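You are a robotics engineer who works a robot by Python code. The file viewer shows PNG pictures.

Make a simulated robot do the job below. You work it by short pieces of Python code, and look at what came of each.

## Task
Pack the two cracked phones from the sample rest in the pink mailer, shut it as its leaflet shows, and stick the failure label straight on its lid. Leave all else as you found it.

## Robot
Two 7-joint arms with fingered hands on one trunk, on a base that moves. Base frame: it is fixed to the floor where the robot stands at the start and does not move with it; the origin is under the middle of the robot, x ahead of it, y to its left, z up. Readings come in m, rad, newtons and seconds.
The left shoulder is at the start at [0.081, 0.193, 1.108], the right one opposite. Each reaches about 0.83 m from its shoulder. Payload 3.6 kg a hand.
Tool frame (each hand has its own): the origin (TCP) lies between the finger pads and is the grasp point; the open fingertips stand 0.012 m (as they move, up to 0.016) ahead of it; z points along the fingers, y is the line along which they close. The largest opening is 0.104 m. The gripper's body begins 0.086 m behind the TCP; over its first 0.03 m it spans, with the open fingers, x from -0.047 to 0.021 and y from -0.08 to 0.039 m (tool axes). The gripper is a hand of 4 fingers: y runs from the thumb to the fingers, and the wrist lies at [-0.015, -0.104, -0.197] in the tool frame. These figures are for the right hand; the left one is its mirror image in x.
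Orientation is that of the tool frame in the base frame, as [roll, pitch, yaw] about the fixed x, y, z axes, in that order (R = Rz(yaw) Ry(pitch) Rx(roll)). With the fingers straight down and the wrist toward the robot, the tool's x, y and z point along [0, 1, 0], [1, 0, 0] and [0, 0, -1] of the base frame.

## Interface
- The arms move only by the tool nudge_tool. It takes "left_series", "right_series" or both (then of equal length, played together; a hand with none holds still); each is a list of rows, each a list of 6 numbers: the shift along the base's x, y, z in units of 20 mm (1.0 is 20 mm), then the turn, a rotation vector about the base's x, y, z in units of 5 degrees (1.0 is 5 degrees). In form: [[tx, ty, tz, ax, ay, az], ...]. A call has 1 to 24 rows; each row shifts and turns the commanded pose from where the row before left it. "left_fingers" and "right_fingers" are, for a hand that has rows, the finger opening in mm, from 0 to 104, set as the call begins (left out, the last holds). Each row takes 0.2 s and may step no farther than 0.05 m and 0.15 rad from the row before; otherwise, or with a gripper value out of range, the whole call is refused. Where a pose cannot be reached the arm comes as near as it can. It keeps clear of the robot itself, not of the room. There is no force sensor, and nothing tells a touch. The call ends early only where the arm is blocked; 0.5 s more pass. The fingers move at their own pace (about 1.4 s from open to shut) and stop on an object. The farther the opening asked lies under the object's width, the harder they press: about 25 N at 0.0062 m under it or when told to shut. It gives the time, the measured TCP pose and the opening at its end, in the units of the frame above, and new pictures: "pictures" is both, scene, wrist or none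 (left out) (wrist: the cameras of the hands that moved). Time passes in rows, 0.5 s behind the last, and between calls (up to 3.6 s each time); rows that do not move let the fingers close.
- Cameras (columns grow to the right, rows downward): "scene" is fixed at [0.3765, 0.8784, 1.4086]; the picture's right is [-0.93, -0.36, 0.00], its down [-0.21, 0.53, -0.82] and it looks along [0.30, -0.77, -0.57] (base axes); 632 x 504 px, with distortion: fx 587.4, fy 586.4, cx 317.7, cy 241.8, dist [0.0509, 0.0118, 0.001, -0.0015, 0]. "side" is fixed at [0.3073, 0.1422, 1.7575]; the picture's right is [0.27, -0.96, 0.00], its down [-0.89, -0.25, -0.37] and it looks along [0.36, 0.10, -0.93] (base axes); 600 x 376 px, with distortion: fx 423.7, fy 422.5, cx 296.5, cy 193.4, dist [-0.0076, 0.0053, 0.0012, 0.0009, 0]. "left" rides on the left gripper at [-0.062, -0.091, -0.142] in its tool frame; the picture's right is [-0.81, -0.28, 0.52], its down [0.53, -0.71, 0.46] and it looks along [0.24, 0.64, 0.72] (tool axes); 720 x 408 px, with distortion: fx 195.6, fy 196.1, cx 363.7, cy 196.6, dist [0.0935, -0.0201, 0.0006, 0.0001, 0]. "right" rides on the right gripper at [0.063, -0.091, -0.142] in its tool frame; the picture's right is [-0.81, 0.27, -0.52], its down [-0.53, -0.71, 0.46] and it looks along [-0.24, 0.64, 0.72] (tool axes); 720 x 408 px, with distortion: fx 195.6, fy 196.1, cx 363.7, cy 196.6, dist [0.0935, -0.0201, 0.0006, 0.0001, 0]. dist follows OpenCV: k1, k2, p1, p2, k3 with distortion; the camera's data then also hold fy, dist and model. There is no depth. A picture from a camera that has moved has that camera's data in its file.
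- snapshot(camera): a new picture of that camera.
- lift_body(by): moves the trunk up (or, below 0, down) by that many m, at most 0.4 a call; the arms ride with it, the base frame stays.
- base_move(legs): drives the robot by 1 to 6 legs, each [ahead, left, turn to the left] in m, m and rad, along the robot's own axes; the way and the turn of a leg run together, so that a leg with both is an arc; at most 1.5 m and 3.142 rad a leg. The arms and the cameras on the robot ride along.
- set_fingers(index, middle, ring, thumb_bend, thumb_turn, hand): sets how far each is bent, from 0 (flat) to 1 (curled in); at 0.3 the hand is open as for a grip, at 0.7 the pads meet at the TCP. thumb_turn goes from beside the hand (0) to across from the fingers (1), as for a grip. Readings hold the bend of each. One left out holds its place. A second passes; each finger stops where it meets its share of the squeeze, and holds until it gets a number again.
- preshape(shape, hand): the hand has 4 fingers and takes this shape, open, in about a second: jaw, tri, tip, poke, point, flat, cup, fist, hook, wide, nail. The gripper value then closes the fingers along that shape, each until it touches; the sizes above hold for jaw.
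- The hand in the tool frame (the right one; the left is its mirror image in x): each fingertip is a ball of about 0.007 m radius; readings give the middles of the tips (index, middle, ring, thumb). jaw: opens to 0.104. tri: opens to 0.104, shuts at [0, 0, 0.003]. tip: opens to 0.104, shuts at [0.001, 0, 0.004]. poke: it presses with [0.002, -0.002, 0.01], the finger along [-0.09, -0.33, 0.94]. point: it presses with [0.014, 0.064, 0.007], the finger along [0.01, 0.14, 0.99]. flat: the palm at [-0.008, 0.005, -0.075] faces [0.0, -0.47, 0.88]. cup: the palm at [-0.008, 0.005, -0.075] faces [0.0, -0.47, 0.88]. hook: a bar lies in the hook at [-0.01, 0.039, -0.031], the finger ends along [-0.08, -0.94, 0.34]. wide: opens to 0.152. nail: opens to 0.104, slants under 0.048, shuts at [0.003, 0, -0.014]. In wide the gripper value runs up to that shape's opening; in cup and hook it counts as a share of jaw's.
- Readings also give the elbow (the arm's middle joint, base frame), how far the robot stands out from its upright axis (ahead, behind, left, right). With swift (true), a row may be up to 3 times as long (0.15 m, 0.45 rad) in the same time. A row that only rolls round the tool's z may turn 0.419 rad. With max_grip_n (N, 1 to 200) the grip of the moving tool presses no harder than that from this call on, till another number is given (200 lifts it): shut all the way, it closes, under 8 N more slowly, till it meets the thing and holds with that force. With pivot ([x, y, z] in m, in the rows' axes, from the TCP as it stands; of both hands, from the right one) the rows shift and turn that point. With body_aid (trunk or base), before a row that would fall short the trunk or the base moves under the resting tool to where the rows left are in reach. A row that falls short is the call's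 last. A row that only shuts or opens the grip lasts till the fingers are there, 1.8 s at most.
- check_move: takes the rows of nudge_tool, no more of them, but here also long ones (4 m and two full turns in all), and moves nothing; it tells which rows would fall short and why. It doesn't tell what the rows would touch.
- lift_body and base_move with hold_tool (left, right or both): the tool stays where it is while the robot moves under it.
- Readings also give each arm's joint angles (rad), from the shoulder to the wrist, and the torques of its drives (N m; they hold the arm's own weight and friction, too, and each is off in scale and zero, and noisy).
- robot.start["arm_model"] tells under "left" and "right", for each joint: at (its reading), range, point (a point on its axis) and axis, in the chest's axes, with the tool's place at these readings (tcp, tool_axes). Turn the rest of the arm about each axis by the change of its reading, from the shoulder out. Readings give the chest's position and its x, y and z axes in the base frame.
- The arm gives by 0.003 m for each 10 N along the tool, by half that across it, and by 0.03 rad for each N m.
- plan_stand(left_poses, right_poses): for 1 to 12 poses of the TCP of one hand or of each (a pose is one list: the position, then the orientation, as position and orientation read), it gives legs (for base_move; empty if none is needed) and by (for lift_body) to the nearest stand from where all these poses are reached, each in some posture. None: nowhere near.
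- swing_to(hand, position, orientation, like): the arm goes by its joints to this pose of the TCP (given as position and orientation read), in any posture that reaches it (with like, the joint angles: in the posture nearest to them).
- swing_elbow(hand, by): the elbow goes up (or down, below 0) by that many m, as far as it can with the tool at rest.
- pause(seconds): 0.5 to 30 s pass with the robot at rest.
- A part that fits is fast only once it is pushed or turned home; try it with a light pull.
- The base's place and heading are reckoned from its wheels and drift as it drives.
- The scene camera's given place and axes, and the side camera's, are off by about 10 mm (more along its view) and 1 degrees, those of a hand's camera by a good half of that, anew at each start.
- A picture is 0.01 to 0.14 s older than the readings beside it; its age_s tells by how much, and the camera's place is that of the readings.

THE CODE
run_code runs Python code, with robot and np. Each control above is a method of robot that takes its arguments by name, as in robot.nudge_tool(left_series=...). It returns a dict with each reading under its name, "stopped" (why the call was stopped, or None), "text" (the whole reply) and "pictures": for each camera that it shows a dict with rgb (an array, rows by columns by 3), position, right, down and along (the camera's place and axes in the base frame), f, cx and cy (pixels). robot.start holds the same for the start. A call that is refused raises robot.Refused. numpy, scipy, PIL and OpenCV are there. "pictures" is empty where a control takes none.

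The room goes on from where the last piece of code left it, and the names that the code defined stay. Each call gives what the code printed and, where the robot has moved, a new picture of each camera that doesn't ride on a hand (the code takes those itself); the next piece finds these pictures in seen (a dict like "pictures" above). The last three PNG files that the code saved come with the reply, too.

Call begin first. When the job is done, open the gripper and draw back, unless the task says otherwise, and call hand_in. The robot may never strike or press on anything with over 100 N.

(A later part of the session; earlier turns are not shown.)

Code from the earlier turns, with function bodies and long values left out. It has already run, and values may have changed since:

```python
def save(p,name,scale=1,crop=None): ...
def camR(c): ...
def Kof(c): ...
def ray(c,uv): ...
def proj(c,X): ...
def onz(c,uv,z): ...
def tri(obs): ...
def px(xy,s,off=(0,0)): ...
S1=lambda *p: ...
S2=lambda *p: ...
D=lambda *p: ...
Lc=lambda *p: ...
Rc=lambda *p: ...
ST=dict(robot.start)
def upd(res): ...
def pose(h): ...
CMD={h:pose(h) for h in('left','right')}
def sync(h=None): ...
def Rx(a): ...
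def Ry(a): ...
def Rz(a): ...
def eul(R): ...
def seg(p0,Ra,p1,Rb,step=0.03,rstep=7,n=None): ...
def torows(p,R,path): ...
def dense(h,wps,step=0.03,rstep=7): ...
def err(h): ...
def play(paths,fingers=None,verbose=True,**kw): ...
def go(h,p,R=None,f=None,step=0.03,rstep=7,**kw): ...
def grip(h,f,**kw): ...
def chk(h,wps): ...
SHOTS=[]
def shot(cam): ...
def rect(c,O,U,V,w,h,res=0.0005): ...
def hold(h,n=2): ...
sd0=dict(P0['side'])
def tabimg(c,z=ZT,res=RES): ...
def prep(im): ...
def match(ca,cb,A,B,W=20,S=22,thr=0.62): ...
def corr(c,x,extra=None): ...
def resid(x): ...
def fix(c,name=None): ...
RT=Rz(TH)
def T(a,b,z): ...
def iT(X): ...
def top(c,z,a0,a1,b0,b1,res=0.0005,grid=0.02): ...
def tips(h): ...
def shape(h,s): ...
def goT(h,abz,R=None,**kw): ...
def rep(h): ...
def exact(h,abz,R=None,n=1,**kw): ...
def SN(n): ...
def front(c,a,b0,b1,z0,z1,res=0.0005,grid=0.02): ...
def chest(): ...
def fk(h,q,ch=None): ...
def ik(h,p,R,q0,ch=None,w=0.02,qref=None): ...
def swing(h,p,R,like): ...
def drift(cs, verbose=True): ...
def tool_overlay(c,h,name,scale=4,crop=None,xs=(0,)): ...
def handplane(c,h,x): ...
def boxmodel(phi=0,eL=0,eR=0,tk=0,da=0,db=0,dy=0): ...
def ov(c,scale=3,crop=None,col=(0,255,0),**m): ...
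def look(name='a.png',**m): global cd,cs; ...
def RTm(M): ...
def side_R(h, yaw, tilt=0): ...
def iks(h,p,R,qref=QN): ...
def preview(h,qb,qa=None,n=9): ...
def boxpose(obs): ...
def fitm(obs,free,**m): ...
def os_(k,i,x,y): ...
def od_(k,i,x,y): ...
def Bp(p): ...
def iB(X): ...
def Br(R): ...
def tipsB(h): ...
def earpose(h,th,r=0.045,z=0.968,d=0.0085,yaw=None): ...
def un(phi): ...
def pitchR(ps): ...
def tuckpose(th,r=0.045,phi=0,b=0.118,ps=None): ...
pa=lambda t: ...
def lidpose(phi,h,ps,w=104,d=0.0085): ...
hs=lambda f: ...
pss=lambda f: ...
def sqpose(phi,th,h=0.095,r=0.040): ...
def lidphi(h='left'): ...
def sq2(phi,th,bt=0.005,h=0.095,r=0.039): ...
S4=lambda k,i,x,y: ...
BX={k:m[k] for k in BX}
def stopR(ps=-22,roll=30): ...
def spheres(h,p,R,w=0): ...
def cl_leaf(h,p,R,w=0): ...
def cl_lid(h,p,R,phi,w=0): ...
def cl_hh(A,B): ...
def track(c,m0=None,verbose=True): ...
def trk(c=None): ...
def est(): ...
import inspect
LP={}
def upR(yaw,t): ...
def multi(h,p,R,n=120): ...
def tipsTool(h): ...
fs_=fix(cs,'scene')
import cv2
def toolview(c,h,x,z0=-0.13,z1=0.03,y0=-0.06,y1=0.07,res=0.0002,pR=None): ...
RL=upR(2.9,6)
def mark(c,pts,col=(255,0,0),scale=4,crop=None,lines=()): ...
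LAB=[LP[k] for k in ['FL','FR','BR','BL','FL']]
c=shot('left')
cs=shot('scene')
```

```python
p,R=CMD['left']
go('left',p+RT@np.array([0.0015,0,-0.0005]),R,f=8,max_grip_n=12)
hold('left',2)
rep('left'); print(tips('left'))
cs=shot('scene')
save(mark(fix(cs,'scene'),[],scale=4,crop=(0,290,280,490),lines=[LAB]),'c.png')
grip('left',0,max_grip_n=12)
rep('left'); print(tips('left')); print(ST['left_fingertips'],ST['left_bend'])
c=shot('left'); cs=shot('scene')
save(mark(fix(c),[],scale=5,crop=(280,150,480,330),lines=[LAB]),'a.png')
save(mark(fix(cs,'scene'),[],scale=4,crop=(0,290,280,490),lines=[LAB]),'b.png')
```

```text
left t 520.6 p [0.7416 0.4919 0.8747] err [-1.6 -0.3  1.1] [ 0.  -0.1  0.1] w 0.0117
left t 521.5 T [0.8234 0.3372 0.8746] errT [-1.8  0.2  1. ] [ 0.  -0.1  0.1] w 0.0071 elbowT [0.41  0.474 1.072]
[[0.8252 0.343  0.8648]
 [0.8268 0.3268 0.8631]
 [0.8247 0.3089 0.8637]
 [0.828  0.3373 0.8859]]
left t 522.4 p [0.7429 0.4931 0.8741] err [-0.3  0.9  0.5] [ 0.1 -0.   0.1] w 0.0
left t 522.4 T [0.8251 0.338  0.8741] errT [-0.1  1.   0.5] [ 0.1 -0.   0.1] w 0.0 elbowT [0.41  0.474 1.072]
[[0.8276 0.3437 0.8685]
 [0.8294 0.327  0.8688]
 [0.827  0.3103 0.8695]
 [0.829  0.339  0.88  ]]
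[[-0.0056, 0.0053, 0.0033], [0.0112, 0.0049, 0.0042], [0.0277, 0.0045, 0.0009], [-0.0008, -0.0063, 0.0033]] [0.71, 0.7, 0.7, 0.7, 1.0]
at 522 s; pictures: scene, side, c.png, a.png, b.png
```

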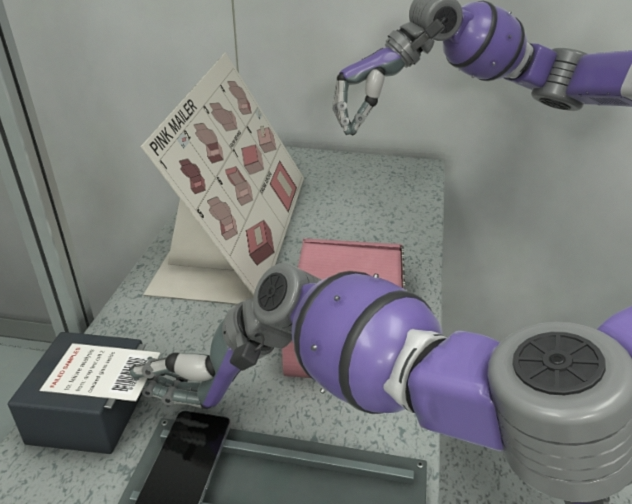

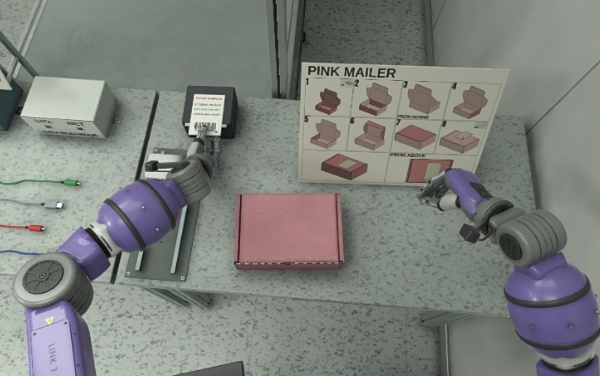

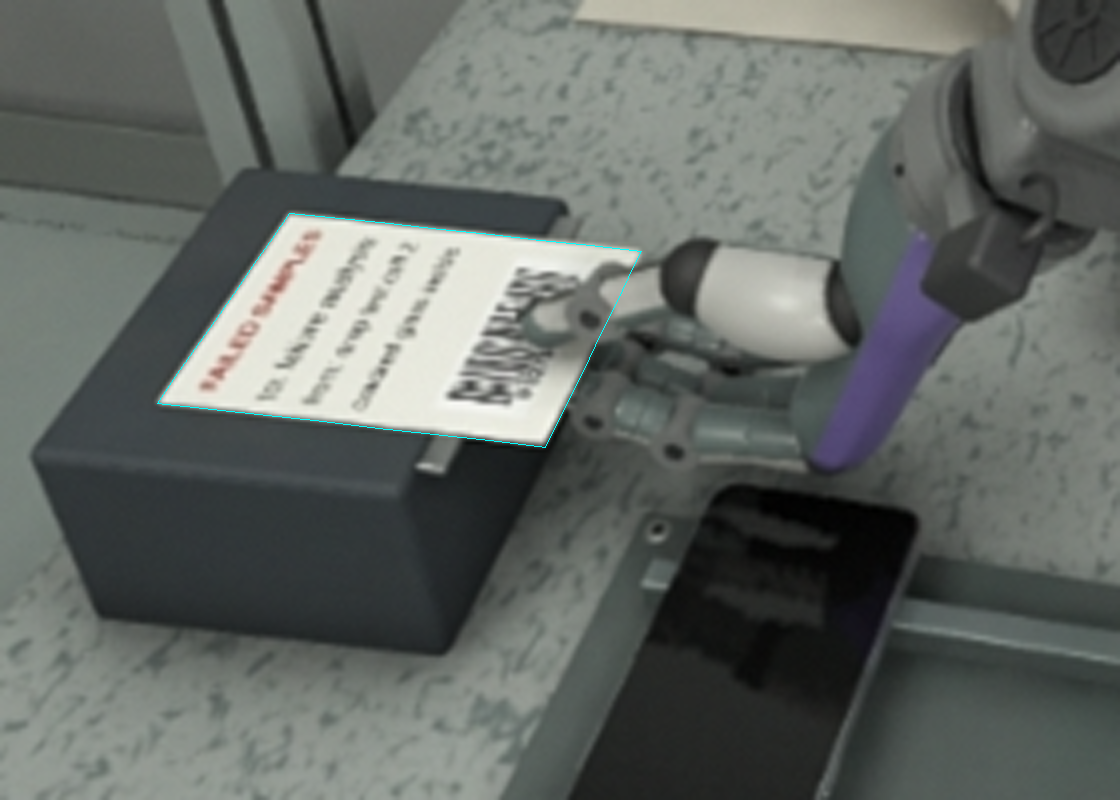

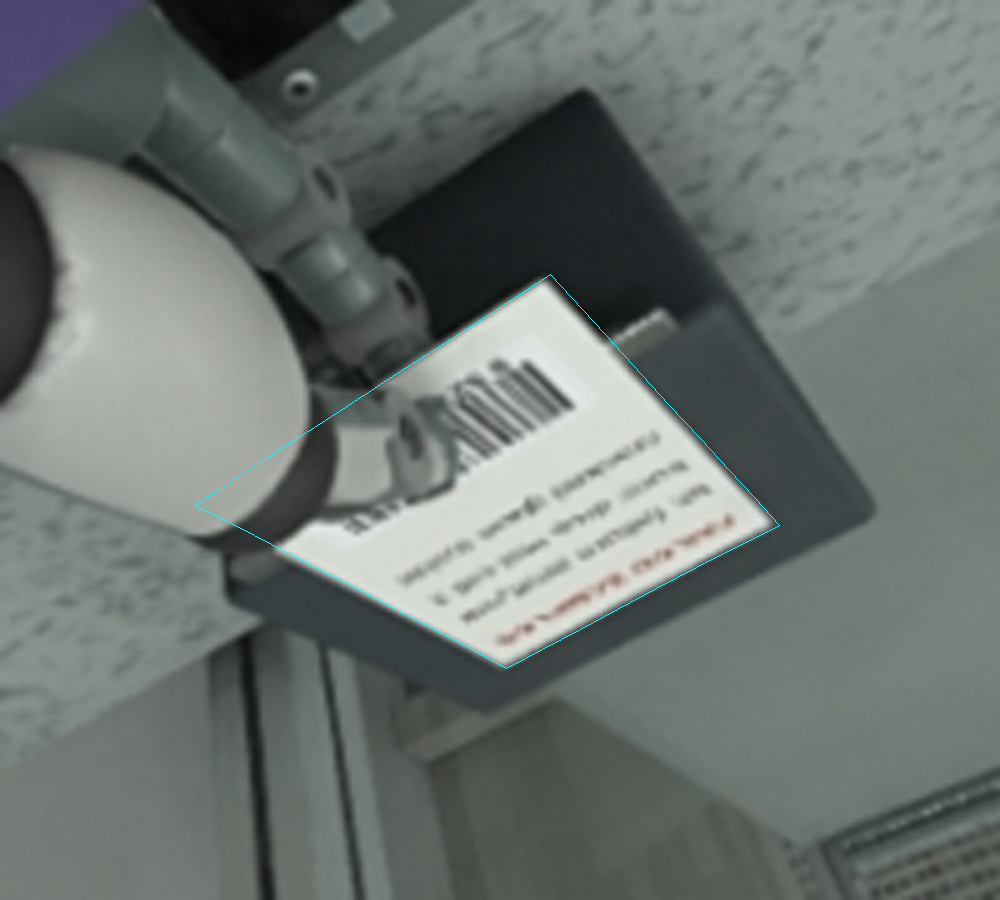

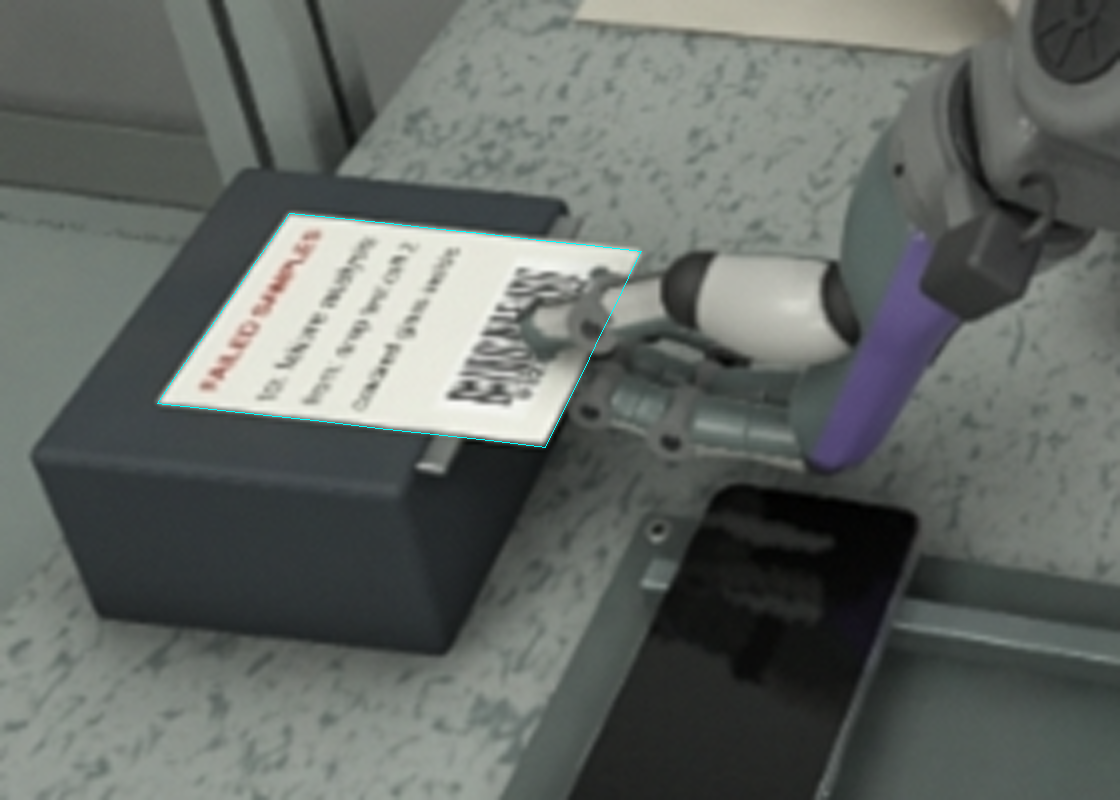

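```python
pg,Rg=pose('left')
LABtool=np.array([(T(*q)-pg)@Rg for q in LAB])
print(np.round(LABtool,4))
def labnow():
    p,R=pose('left'); return [iT(p+R@q) for q in LABtool]
p,R=CMD['left']
go('left',p+RT@np.array([-0.001,0,0.008]),R,step=0.003)
rep('left'); print(ST['left_fingertips'],ST['left_bend'])
c=shot('left'); cs=shot('scene')
save(mark(fix(c),[],scale=5,crop=(280,150,480,330),lines=[labnow()]),'a.png')
save(mark(fix(cs,'scene'),[],scale=4,crop=(0,290,280,490),lines=[LAB]),'b.png')
```

```text
[[-0.038   0.0004 -0.0101]
 [ 0.0394  0.0002 -0.0096]
 [ 0.0398 -0.0135  0.1029]
 [-0.0372 -0.0132  0.1036]
 [-0.038   0.0004 -0.0101]]
left t 523.5 p [0.7412 0.4918 0.8823] err [-1.  -0.2  0.7] [-0.   0.1  0.1] w 0.0
left t 523.5 T [0.8232 0.337  0.8823] errT [-1.   0.   0.7] [-0.   0.1  0.1] w 0.0 elbowT [0.407 0.474 1.075]
[[-0.0059, 0.0066, 0.0035], [0.0112, 0.0049, 0.0042], [0.0275, 0.0036, -0.001], [0.0007, -0.0048, 0.0032]] [0.7, 0.71, 0.71, 0.7, 1.0]
at 523 s; pictures: scene, side, a.png, b.png
```

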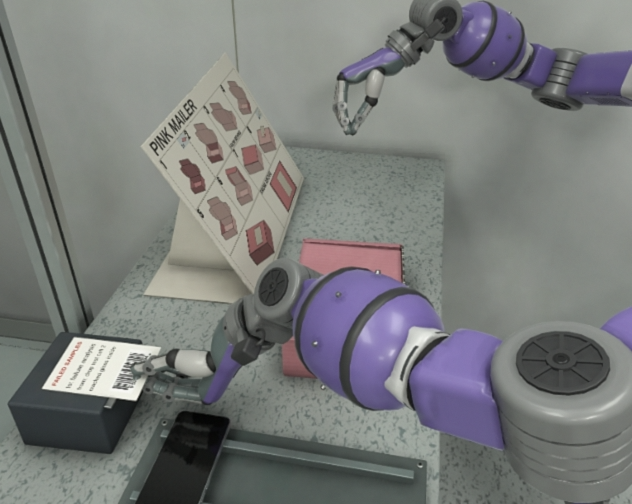

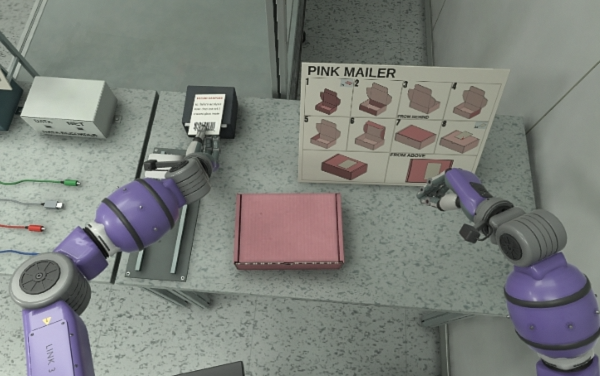

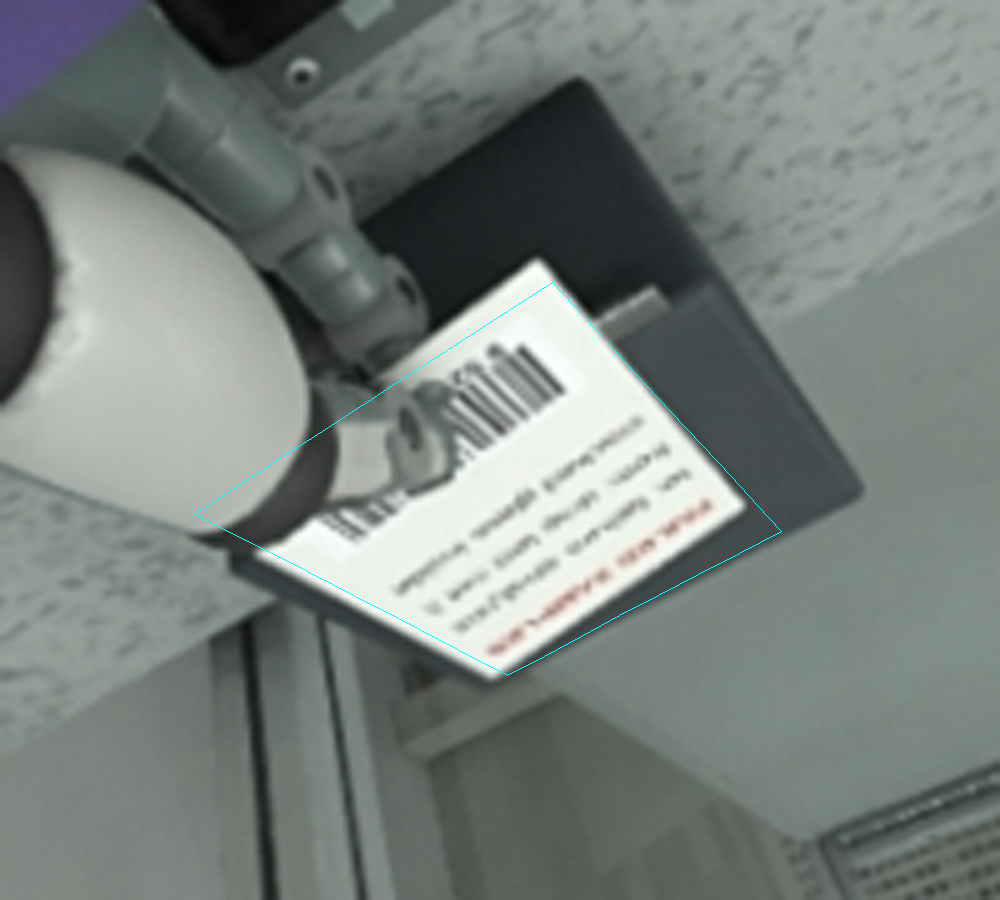

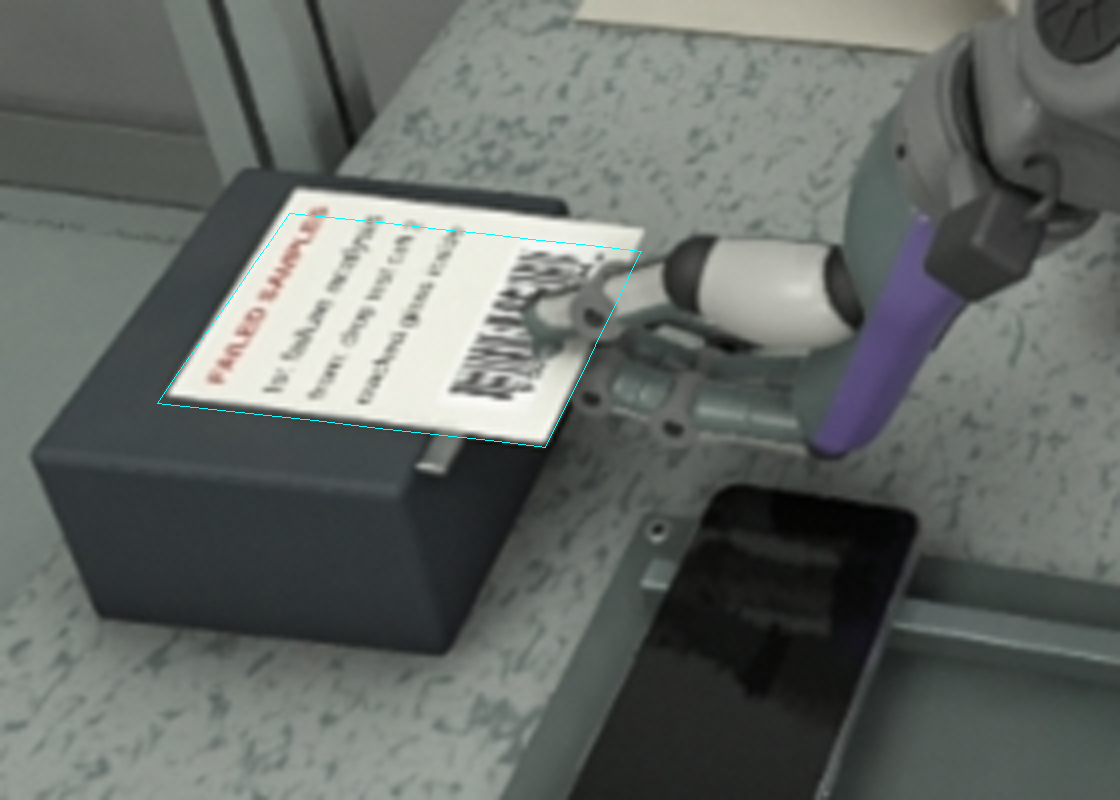

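```python
p,R=CMD['left']
go('left',p+RT@np.array([-0.004,0,0.03]),R,step=0.006)
p,R=CMD['left']
go('left',p+RT@np.array([-0.03,0,0.03]),R,step=0.01)
rep('left'); print(ST['left_fingertips'],ST['left_bend'])
c=shot('left'); cs=shot('scene'); cd=shot('side')
save(mark(fix(c),[],scale=5,crop=(280,150,480,330),lines=[labnow()]),'a.png')
save(mark(fix(cs,'scene'),[],scale=5,crop=(0,270,220,430),lines=[labnow()]),'b.png')
save(mark(fix(cd,'side'),[],scale=8,crop=(150,70,260,180),lines=[labnow()]),'c.png')
```

```text
left t 524.9 p [0.7362 0.4886 0.9134] err [-2.1 -2.6  1.8] [-0.   0.1  0.1] w 0.0
left t 526.4 p [0.7057 0.4845 0.942 ] err [-3.2 -0.8  0.4] [-0.   0.   0.2] w 0.0
left t 526.4 T [0.787  0.3368 0.942 ] errT [-3.3 -0.2  0.4] [-0.   0.   0.2] w 0.0 elbowT [0.392 0.507 1.105]
[[-0.0051, 0.0059, 0.0041], [0.0112, 0.0049, 0.0042], [0.0267, 0.0039, 0.0005], [0.0007, -0.0048, 0.0032]] [0.7, 0.71, 0.71, 0.7, 1.0]
at 526 s; pictures: scene, side, a.png, b.png, c.png
```

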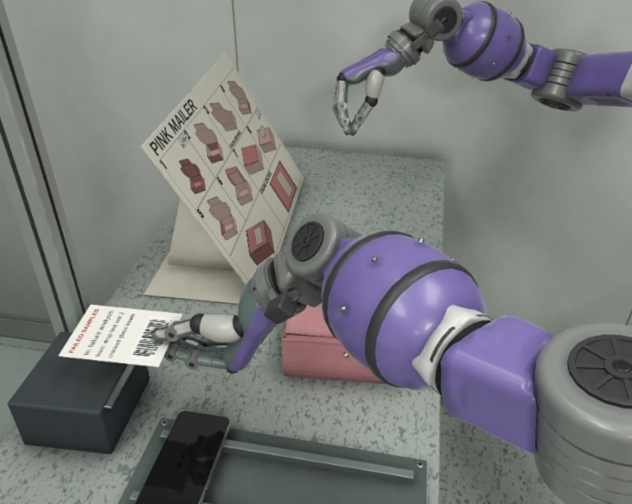

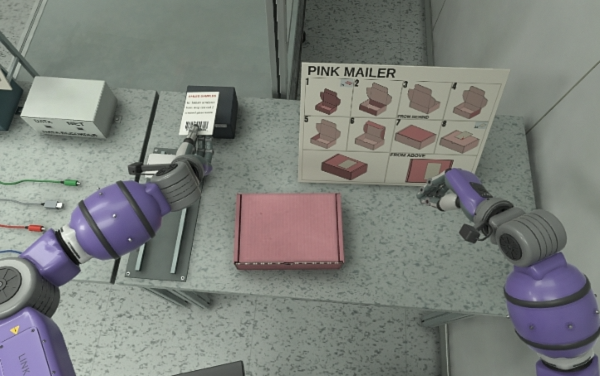

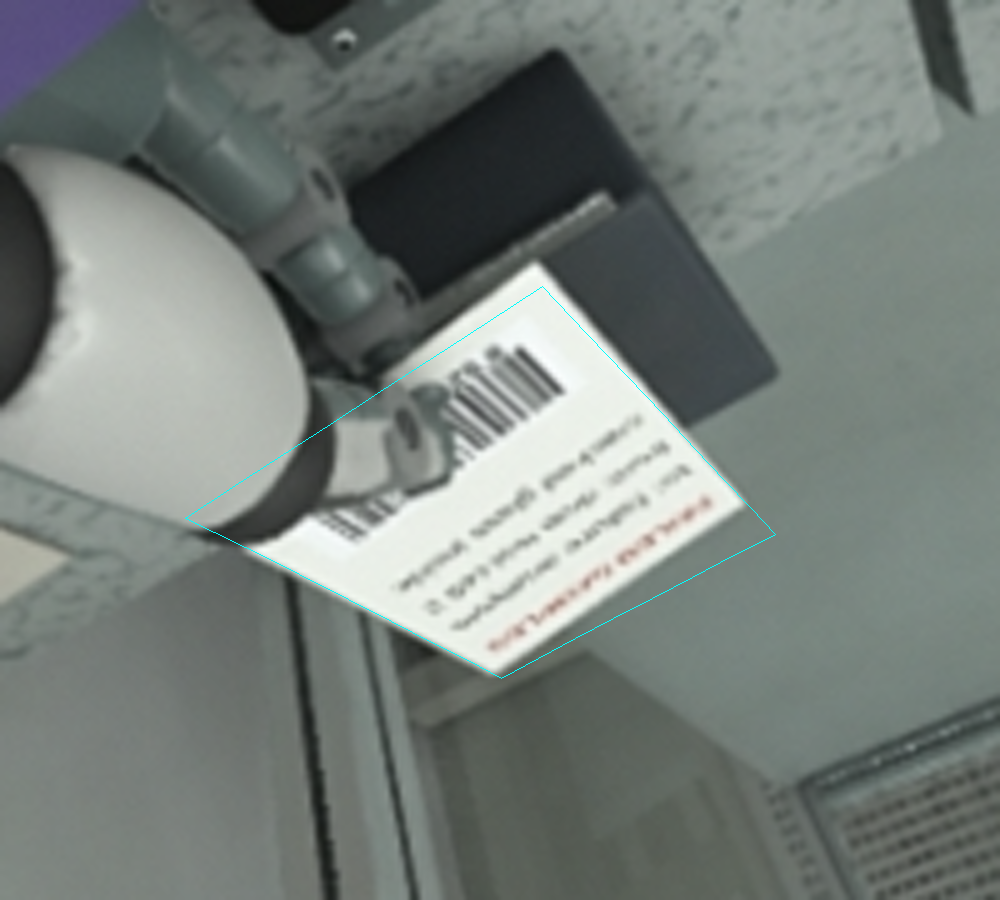

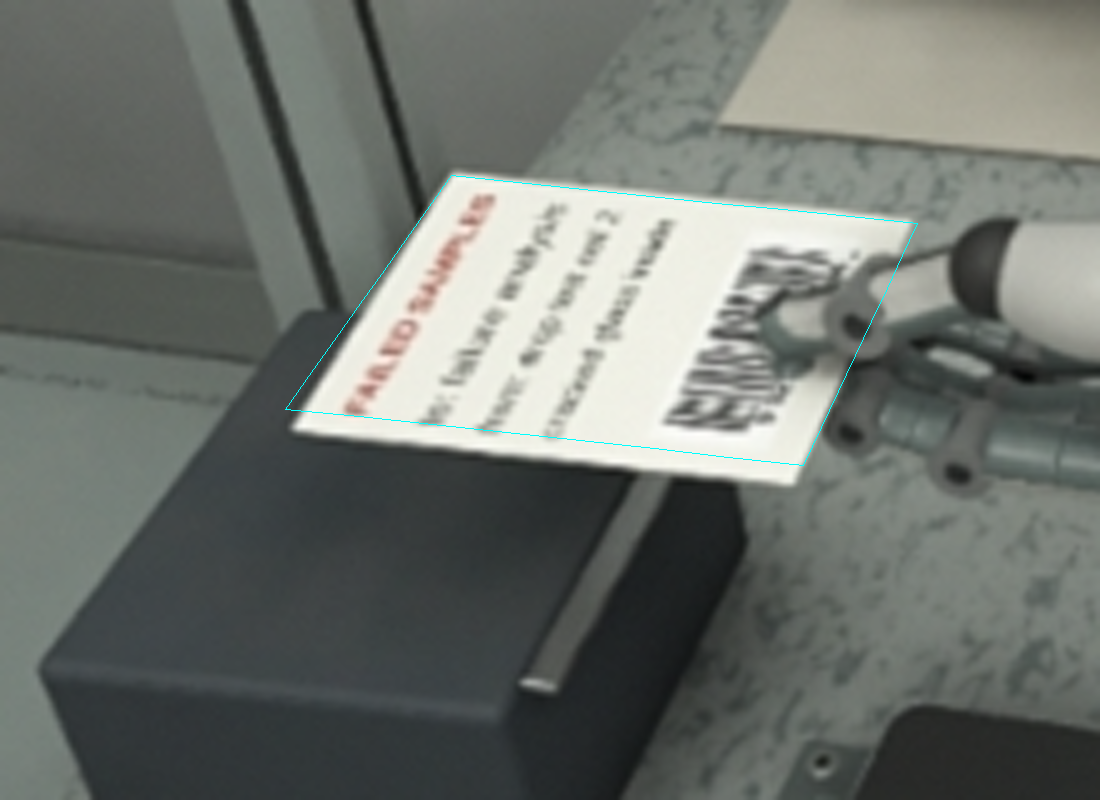

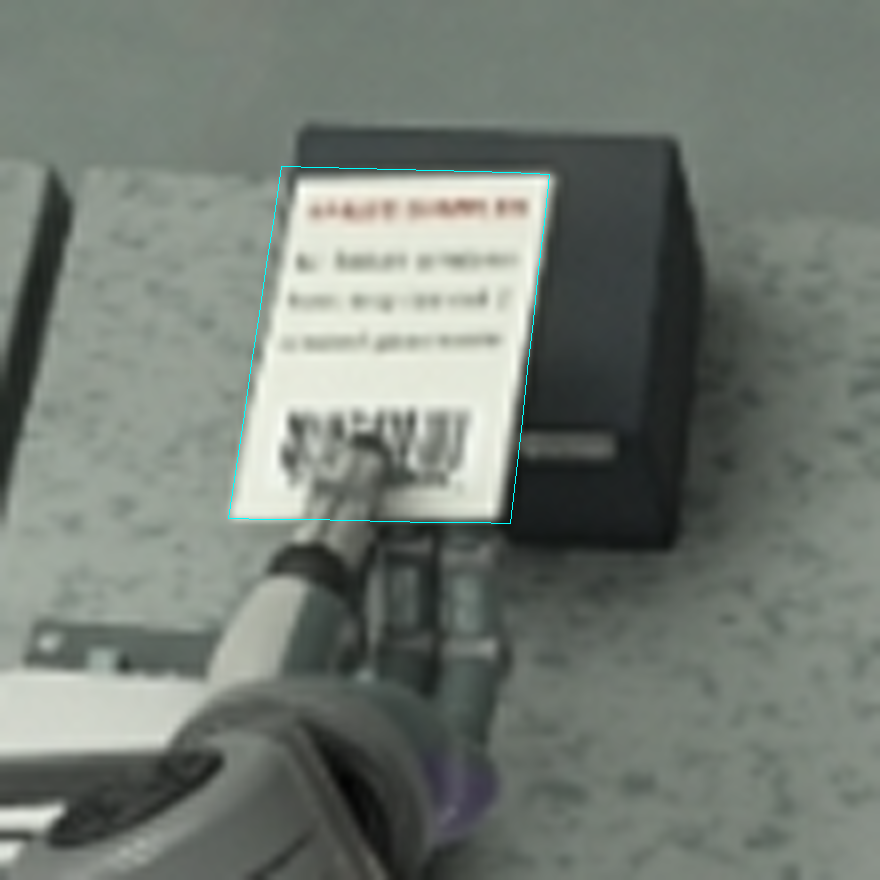

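```python
from scipy.optimize import least_squares
from scipy.ndimage import map_coordinates
from scipy.spatial.transform import Rotation as Rot
LL,LW=0.1135,0.0765
LC=np.array([[-LL/2,LW/2,0],[-LL/2,-LW/2,0],[LL/2,-LW/2,0],[LL/2,LW/2,0]]) # FL FR BR BL
def labR(x): return Rz(x[5])@Ry(x[4])@Rx(x[3])
def labpts(x,LC=LC): return LC@labR(x).T+x[:3]     # T frame
def Tm(P): return np.array([T(*q) for q in P])
def labfit_c(obs,x0):
    def f(x):
        P=Tm(labpts(x)); return np.concatenate([proj(c,P[i])[0]-np.array(uv) for c,i,uv in obs])
    r=least_squares(f,x0,x_scale=[1e-3]*3+[1]*3); return r.x,r.fun
def labfit(cams,x0,w=3.0,it=3,wts=None,verbose=True):
    x=np.array(x0,float)
    for k in range(it):
        P=labpts(x); E=[]
        for ci,c in enumerate(cams):
            g=c['rgb'].astype(float)[...,1]
            cen=proj(c,T(*x[:3]))[0]
            for i in range(4):
                for s in np.linspace(0.08,0.92,22):
                    q=P[i]*(1-s)+P[(i+1)%4]*s; q2=P[i]*(1-s-0.01)+P[(i+1)%4]*(s+0.01)
                    u=proj(c,T(*q))[0]; d=proj(c,T(*q2))[0]-u; n=np.array([-d[1],d[0]])/np.linalg.norm(d)
                    if n@(u-cen)<0: n=-n
                    tt=np.arange(-w,w+0.01,0.25); pts=u+tt[:,None]*n
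                    v=map_coordinates(g,[pts[:,1],pts[:,0]],order=1,mode='nearest')
                    if v[:3].mean()<190 or v[:3].mean()-v[-3:].mean()<35: continue
                    mid=(v[:3].mean()+v[-3:].mean())/2
                    j=np.argmax(v<mid)
                    if j==0: continue
                    t0=tt[j-1]+0.25*(v[j-1]-mid)/(v[j-1]-v[j])
                    E.append((ci,i,s,u+t0*n,n))
        def f(y):
            P=labpts(y[:6]); out=[]
            for ci,c in enumerate(cams):
                e=[e for e in E if e[0]==ci]
                if not e: continue
                Q=Tm([P[i]*(1-s)+P[(i+1)%4]*s for _,i,s,_,_ in e]); U=proj(c,Q)
                sh=y[6+2*ci:8+2*ci]
                out+= [((U[j]+sh-e[j][3])@e[j][4])*(wts[ci] if wts else 1) for j in range(len(e))]
            return np.r_[out,y[6:]*1.5]
        r=least_squares(f,np.r_[x,np.zeros(2*len(cams))],x_scale=[1e-3]*3+[1]*(3+2*len(cams)),loss='soft_l1',f_scale=0.4); x=r.x[:6]
    if verbose: print('label',np.round(x[:3],4),'roll,pitch,yaw',np.round(x[3:],1),'n',[sum(e[0]==ci for e in E) for ci in range(len(cams))],'rms',np.round(np.sqrt(np.mean(r.fun**2)),2),'shifts',np.round(r.x[6:],1))
    return x
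fc,fsn,fd=fix(c),fix(cs,'scene'),fix(cd,'side')
obs=[(fc,0,px((536,261),5,(280,150))),(fc,3,px((745,508),5,(280,150))),(fc,2,px((495,675),5,(280,150))),
     (fsn,0,px((796,486),5,(0,270))),(fsn,1,px((917,221),5,(0,270))),(fsn,2,px((451,171),5,(0,270))),(fsn,3,px((291,431),5,(0,270))),
     (fd,0,px((231,521),8,(150,70))),(fd,1,px((502,520),8,(150,70))),(fd,2,px((551,174),8,(150,70))),(fd,3,px((294,178),8,(150,70)))]
x,fun=labfit_c(obs,np.r_[0.835,0.339,0.942,0,0,3]); print(np.round(x,4),np.round(fun,1))
x=labfit([fc,fsn,fd],x)
def inhand(x):
    p,R=pose('left'); return (T(*x[:3])-p)@R, R.T@RT@labR(x)
lp,lR=inhand(x); print(np.round(lp,4)); print(np.round(lR,3))
print(trk())
```

```text
[ 0.8351  0.3379  0.9398 -6.7929  0.2611  1.3601] [ 0.2  0.5  0.7 -0.3  0.3  0.6 -0.1  0.4 -0.5  0.3  0.6  0.5  0.6 -0.1  0.5  0.2  0.2  0.   0.4  0.1  0.4  0.4]
label [0.835  0.3384 0.9405] roll,pitch,yaw [-7.1  0.5  1.2] n [72, 75, 73] rms 0.21 shifts [-1.1 -0.8 -0.3 -0.2 -0.1 -0.2]
[ 0.001  -0.0036  0.048 ]
[[ 0.033 -0.992 -0.123]
 [-0.096  0.119 -0.988]
 [ 0.995  0.044 -0.091]]
{'da': 0.0023, 'db': -0.0056, 'dy': 4.31}
at 526 s; pictures: none, as the robot has not moved
```

```python
print(len(SHOTS), type(SHOTS[0]))
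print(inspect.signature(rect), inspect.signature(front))
o=np.array([0.743,0.107,0.80]); ex=np.array([0.761,-0.313,0.80])-o; ey=np.array([0.897,0.114,1.062])-o
def leafview(c,u0=0,u1=1,v0=0,v1=0.4,res=0.0004):
    W=int(np.linalg.norm(ex)*(u1-u0)/res); H=int(np.linalg.norm(ey)*(v1-v0)/res)
    U,V=np.meshgrid(np.linspace(u0,u1,W),np.linspace(v1,v0,H))
    P=o+U.reshape(-1,1)*ex+V.reshape(-1,1)*ey
    X=P@RT.T+T(0,0,0)
    uv=proj(c,X).reshape(H,W,2).astype(np.float32)
    return cv2.remap(c['rgb'],uv[...,0],uv[...,1],cv2.INTER_CUBIC)
a=leafview(fd); b=leafview(fsn); a0=leafview(fix(sd0,'side'))
save(np.vstack([a0,a,b]),'a.png')
```

```text
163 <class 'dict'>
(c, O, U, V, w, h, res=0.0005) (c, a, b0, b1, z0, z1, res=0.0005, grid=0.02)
at 526 s; pictures: a.png
```

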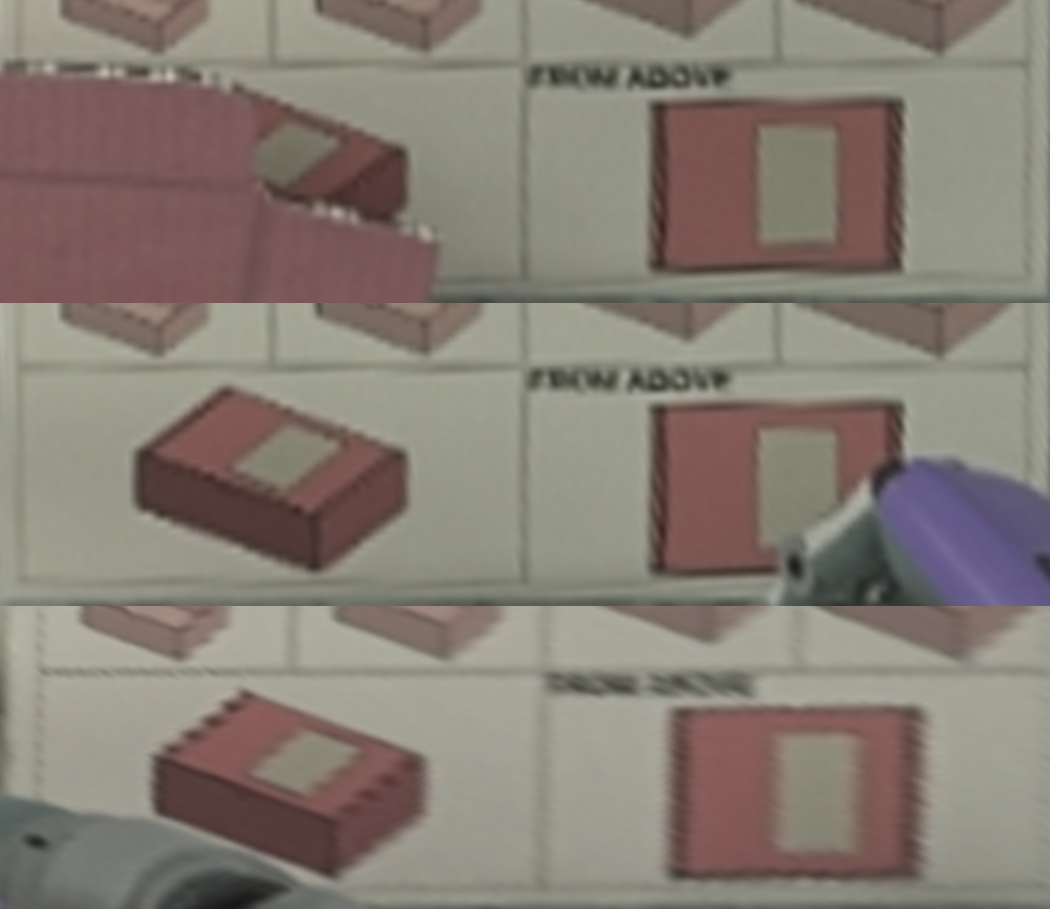

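```python
print(BX)
BX.update(trk()); print(BX)
def BT(p): return iT(Bp(np.array(p,float)))
print(BT((0.6045,0.105,0.871)), Bp(np.array((0.6045,0.105,0.871))))
```

```text
{'da': 0.0023, 'db': -0.0056, 'dy': 4.31}
{'da': 0.0025, 'db': -0.0056, 'dy': 4.42}
[0.6085 0.0995 0.871 ] [0.5772 0.2168 0.871 ]
at 526 s; pictures: none, as the robot has not moved
```

```python
def boxlines():
    outer=[BT(p) for p in [(0.525,0.008,0.87),(0.525,0.239,0.87),(0.684,0.239,0.87),(0.684,0.008,0.87),(0.525,0.008,0.87)]]
    ca,cb=0.6045,0.105
    tg=[BT((ca+q[0],cb+q[1],0.8705+q[0]*0.03)) for q in list(LC)+[LC[0]]]
    return [outer,tg]
save(mark(fd,[],scale=7,crop=(220,180,360,285),lines=boxlines()),'a.png')
# placing pose from label pose
def label_pose(tilt,h=0.0,da=0.0,db=0.0):
    # far edge centre at B(0.6045+LL/2,0.105), lid z 0.8725
    F=BT((0.6045+LL/2+da,0.105+db,0.8728+h))
    Rl=Rz(BX['dy'])@Ry(tilt)
    return np.r_[F-Rl@np.array([LL/2,0,0]),0,tilt,BX['dy']]
def tool_for(x):
    Rt=RT@labR(x)@lR.T
    return T(*x[:3])-Rt@lp,Rt
prof=np.array([[0.005,0.004,0.008],[0.014,-0.010,0.009],[0.019,-0.021,0.009],[0.024,-0.033,0.009],[0.028,-0.055,0.009],[0.031,-0.078,0.010]])
for tilt in [10,12,14,16,18,20]:
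    x=label_pose(tilt); p,R=tool_for(x)
    cl=[]
    for xx in [-0.006,0.011,0.028]:
        for y,z,r in prof:
            q=iB(p+R@np.array([xx,y,z]))
            dz=q[2]-0.870; da_=max(0,0.525-q[0])
            cl.append(np.hypot(max(dz,0),da_)-r if dz>0 or da_>0 else dz-r)
    print(tilt,np.round(iT(p),4),np.round(np.array(cl).reshape(3,-1).min(1)*1000,1))
p,R=tool_for(label_pose(16))
o_=multi('left',p,R,60)
for m,q,pts in o_[:6]: print(round(m,2),np.round(q,2),'elbow',np.round(pts[3],2),'wrist',np.round(pts[5],2))
p2,R2=tool_for(label_pose(16,0.04))
pc,Rc=CMD['left']
print(chk('left',[(T(0.68,0.3,0.97),Rc),(T(0.58,0.2,0.97),R2),(p2,R2),(p,R)]))
```

```text
10 [0.5623 0.0952 0.892 ] [ 0.8 -1.1 -3.3]
12 [0.563  0.0952 0.8955] [5.2 3.1 1.1]
14 [0.5639 0.0953 0.8991] [9.8 7.7 5.6]
16 [0.5649 0.0954 0.9026] [14.4 12.3 10.1]
18 [0.566  0.0955 0.9061] [18.9 16.7 14.5]
20 [0.5672 0.0956 0.9096] [23.  20.9 18.7]
0.48 [ 2.24  0.08 -1.96  1.94  1.1  -1.49 -1.16] elbow [0.46 0.31 1.18] wrist [0.42 0.05 1.07]
0.32 [ 2.03  0.14 -1.78  1.94  0.95 -1.68 -1.27] elbow [0.46 0.33 1.12] wrist [0.42 0.05 1.07]
0.3 [ 2.54 -0.1  -2.23  1.94  1.29 -1.14 -1.01] elbow [0.44 0.26 1.26] wrist [0.42 0.05 1.07]
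0.29 [ 2.    0.15 -1.74  1.94 -2.21  1.71  1.85] elbow [0.46 0.33 1.11] wrist [0.42 0.05 1.07]
0.24 [ 1.94  0.15 -1.69  1.94 -2.26  1.76  1.81] elbow [0.46 0.33 1.1 ] wrist [0.42 0.05 1.07]
0.21 [ 2.65 -0.2  -2.32  1.94  1.37 -0.99 -0.97] elbow [0.42 0.23 1.29] wrist [0.42 0.05 1.07]
every row is in reach
left fingertips at the last pose, as now bent (base frame): [[0.533, 0.209, 0.897], [0.538, 0.194, 0.896], [0.539, 0.178, 0.896], [0.538, 0.204, 0.907]]
at 526 s; pictures: scene, side, a.png
```

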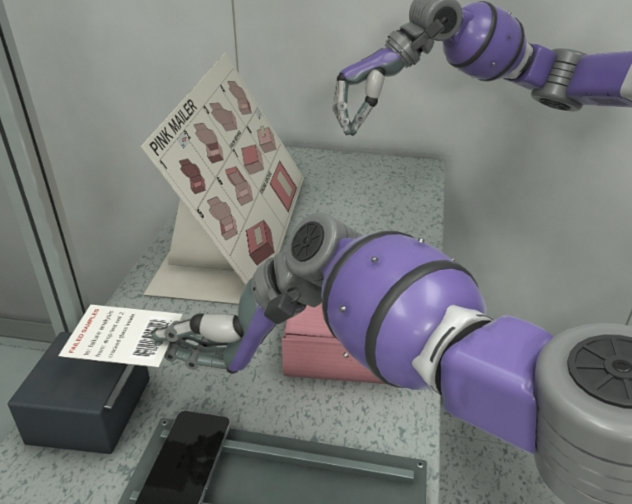

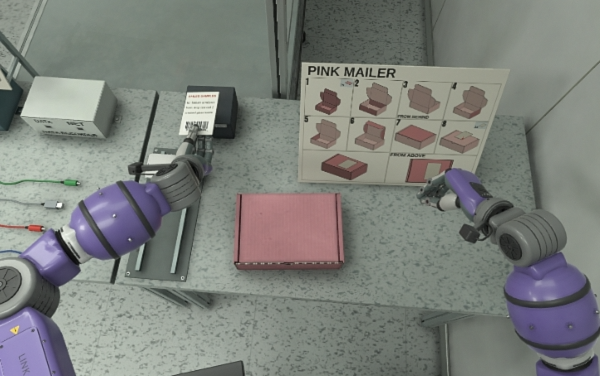

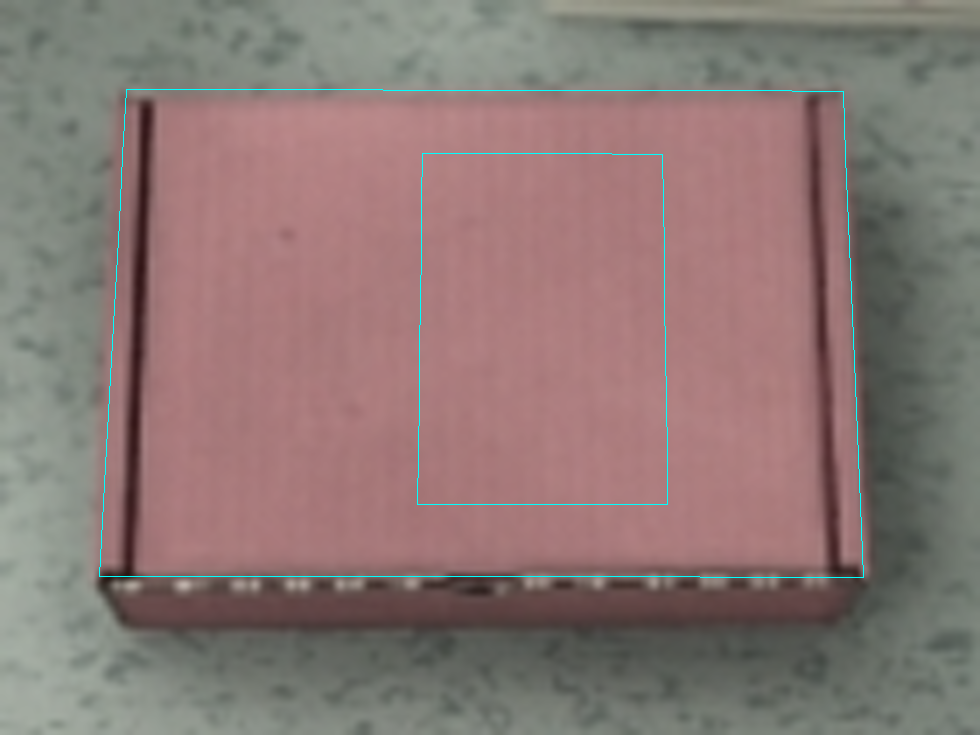

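```python
BX['da']=0.001
p2,R2=tool_for(label_pose(14,0.03))
pc,Rc=CMD['left']
Rm=Rot.from_rotvec(0.5*Rot.from_matrix(R2@Rc.T).as_rotvec()).as_matrix()@Rc
path=dense('left',[(T(0.68,0.30,0.965),Rc),(T(0.60,0.2,0.965),Rm),(p2+np.array([0,0,0.02]),R2),(p2,R2)],0.018,4)
print(len(path))
play({'left':path})
rep('left'); print(ST['left_joint angles'])
def labx():
    p,R=pose('left'); Rl=RT.T@R@lR; e=Rot.from_matrix(Rl).as_euler('xyz',degrees=True)
    return np.r_[iT(p+R@lp),e]
def labline(x): P=labpts(x); return list(P)+[P[0]]
def views(x=None,extra=()):
    global fc,fsn,fd
    fc,fsn,fd=fix(shot('left')),fix(shot('scene'),'scene'),fix(shot('side'),'side')
    if x is None: x=labx()
    save(mark(fc,[],scale=4,crop=(250,100,520,340),lines=boxlines()+[labline(x)]),'a.png')
    save(mark(fsn,[],scale=6,crop=(260,210,450,390),lines=boxlines()+[labline(x)]),'b.png')
    save(mark(fd,[],scale=7,crop=(220,170,360,285),lines=boxlines()+[labline(x)]),'c.png')
views(); print(np.round(labx(),4))
```

```text
24
left t 531.5 p [0.5318 0.2034 0.9283] err [-1.  -0.3 -0.8] [-0.2 -0.3 -0.2] w 0.0
left t 531.5 T [0.5613 0.0953 0.9283] errT [-1.1 -0.1 -0.8] [-0.2 -0.2 -0.2] w 0.0 elbowT [0.462 0.329 1.127]
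[2.039, 0.147, -1.721, 1.988, 0.944, -1.756, -1.274]
[ 0.6077  0.0993  0.9159 -0.2553 13.7763  4.1919]
at 531 s; pictures: scene, side, a.png, b.png, c.png
```

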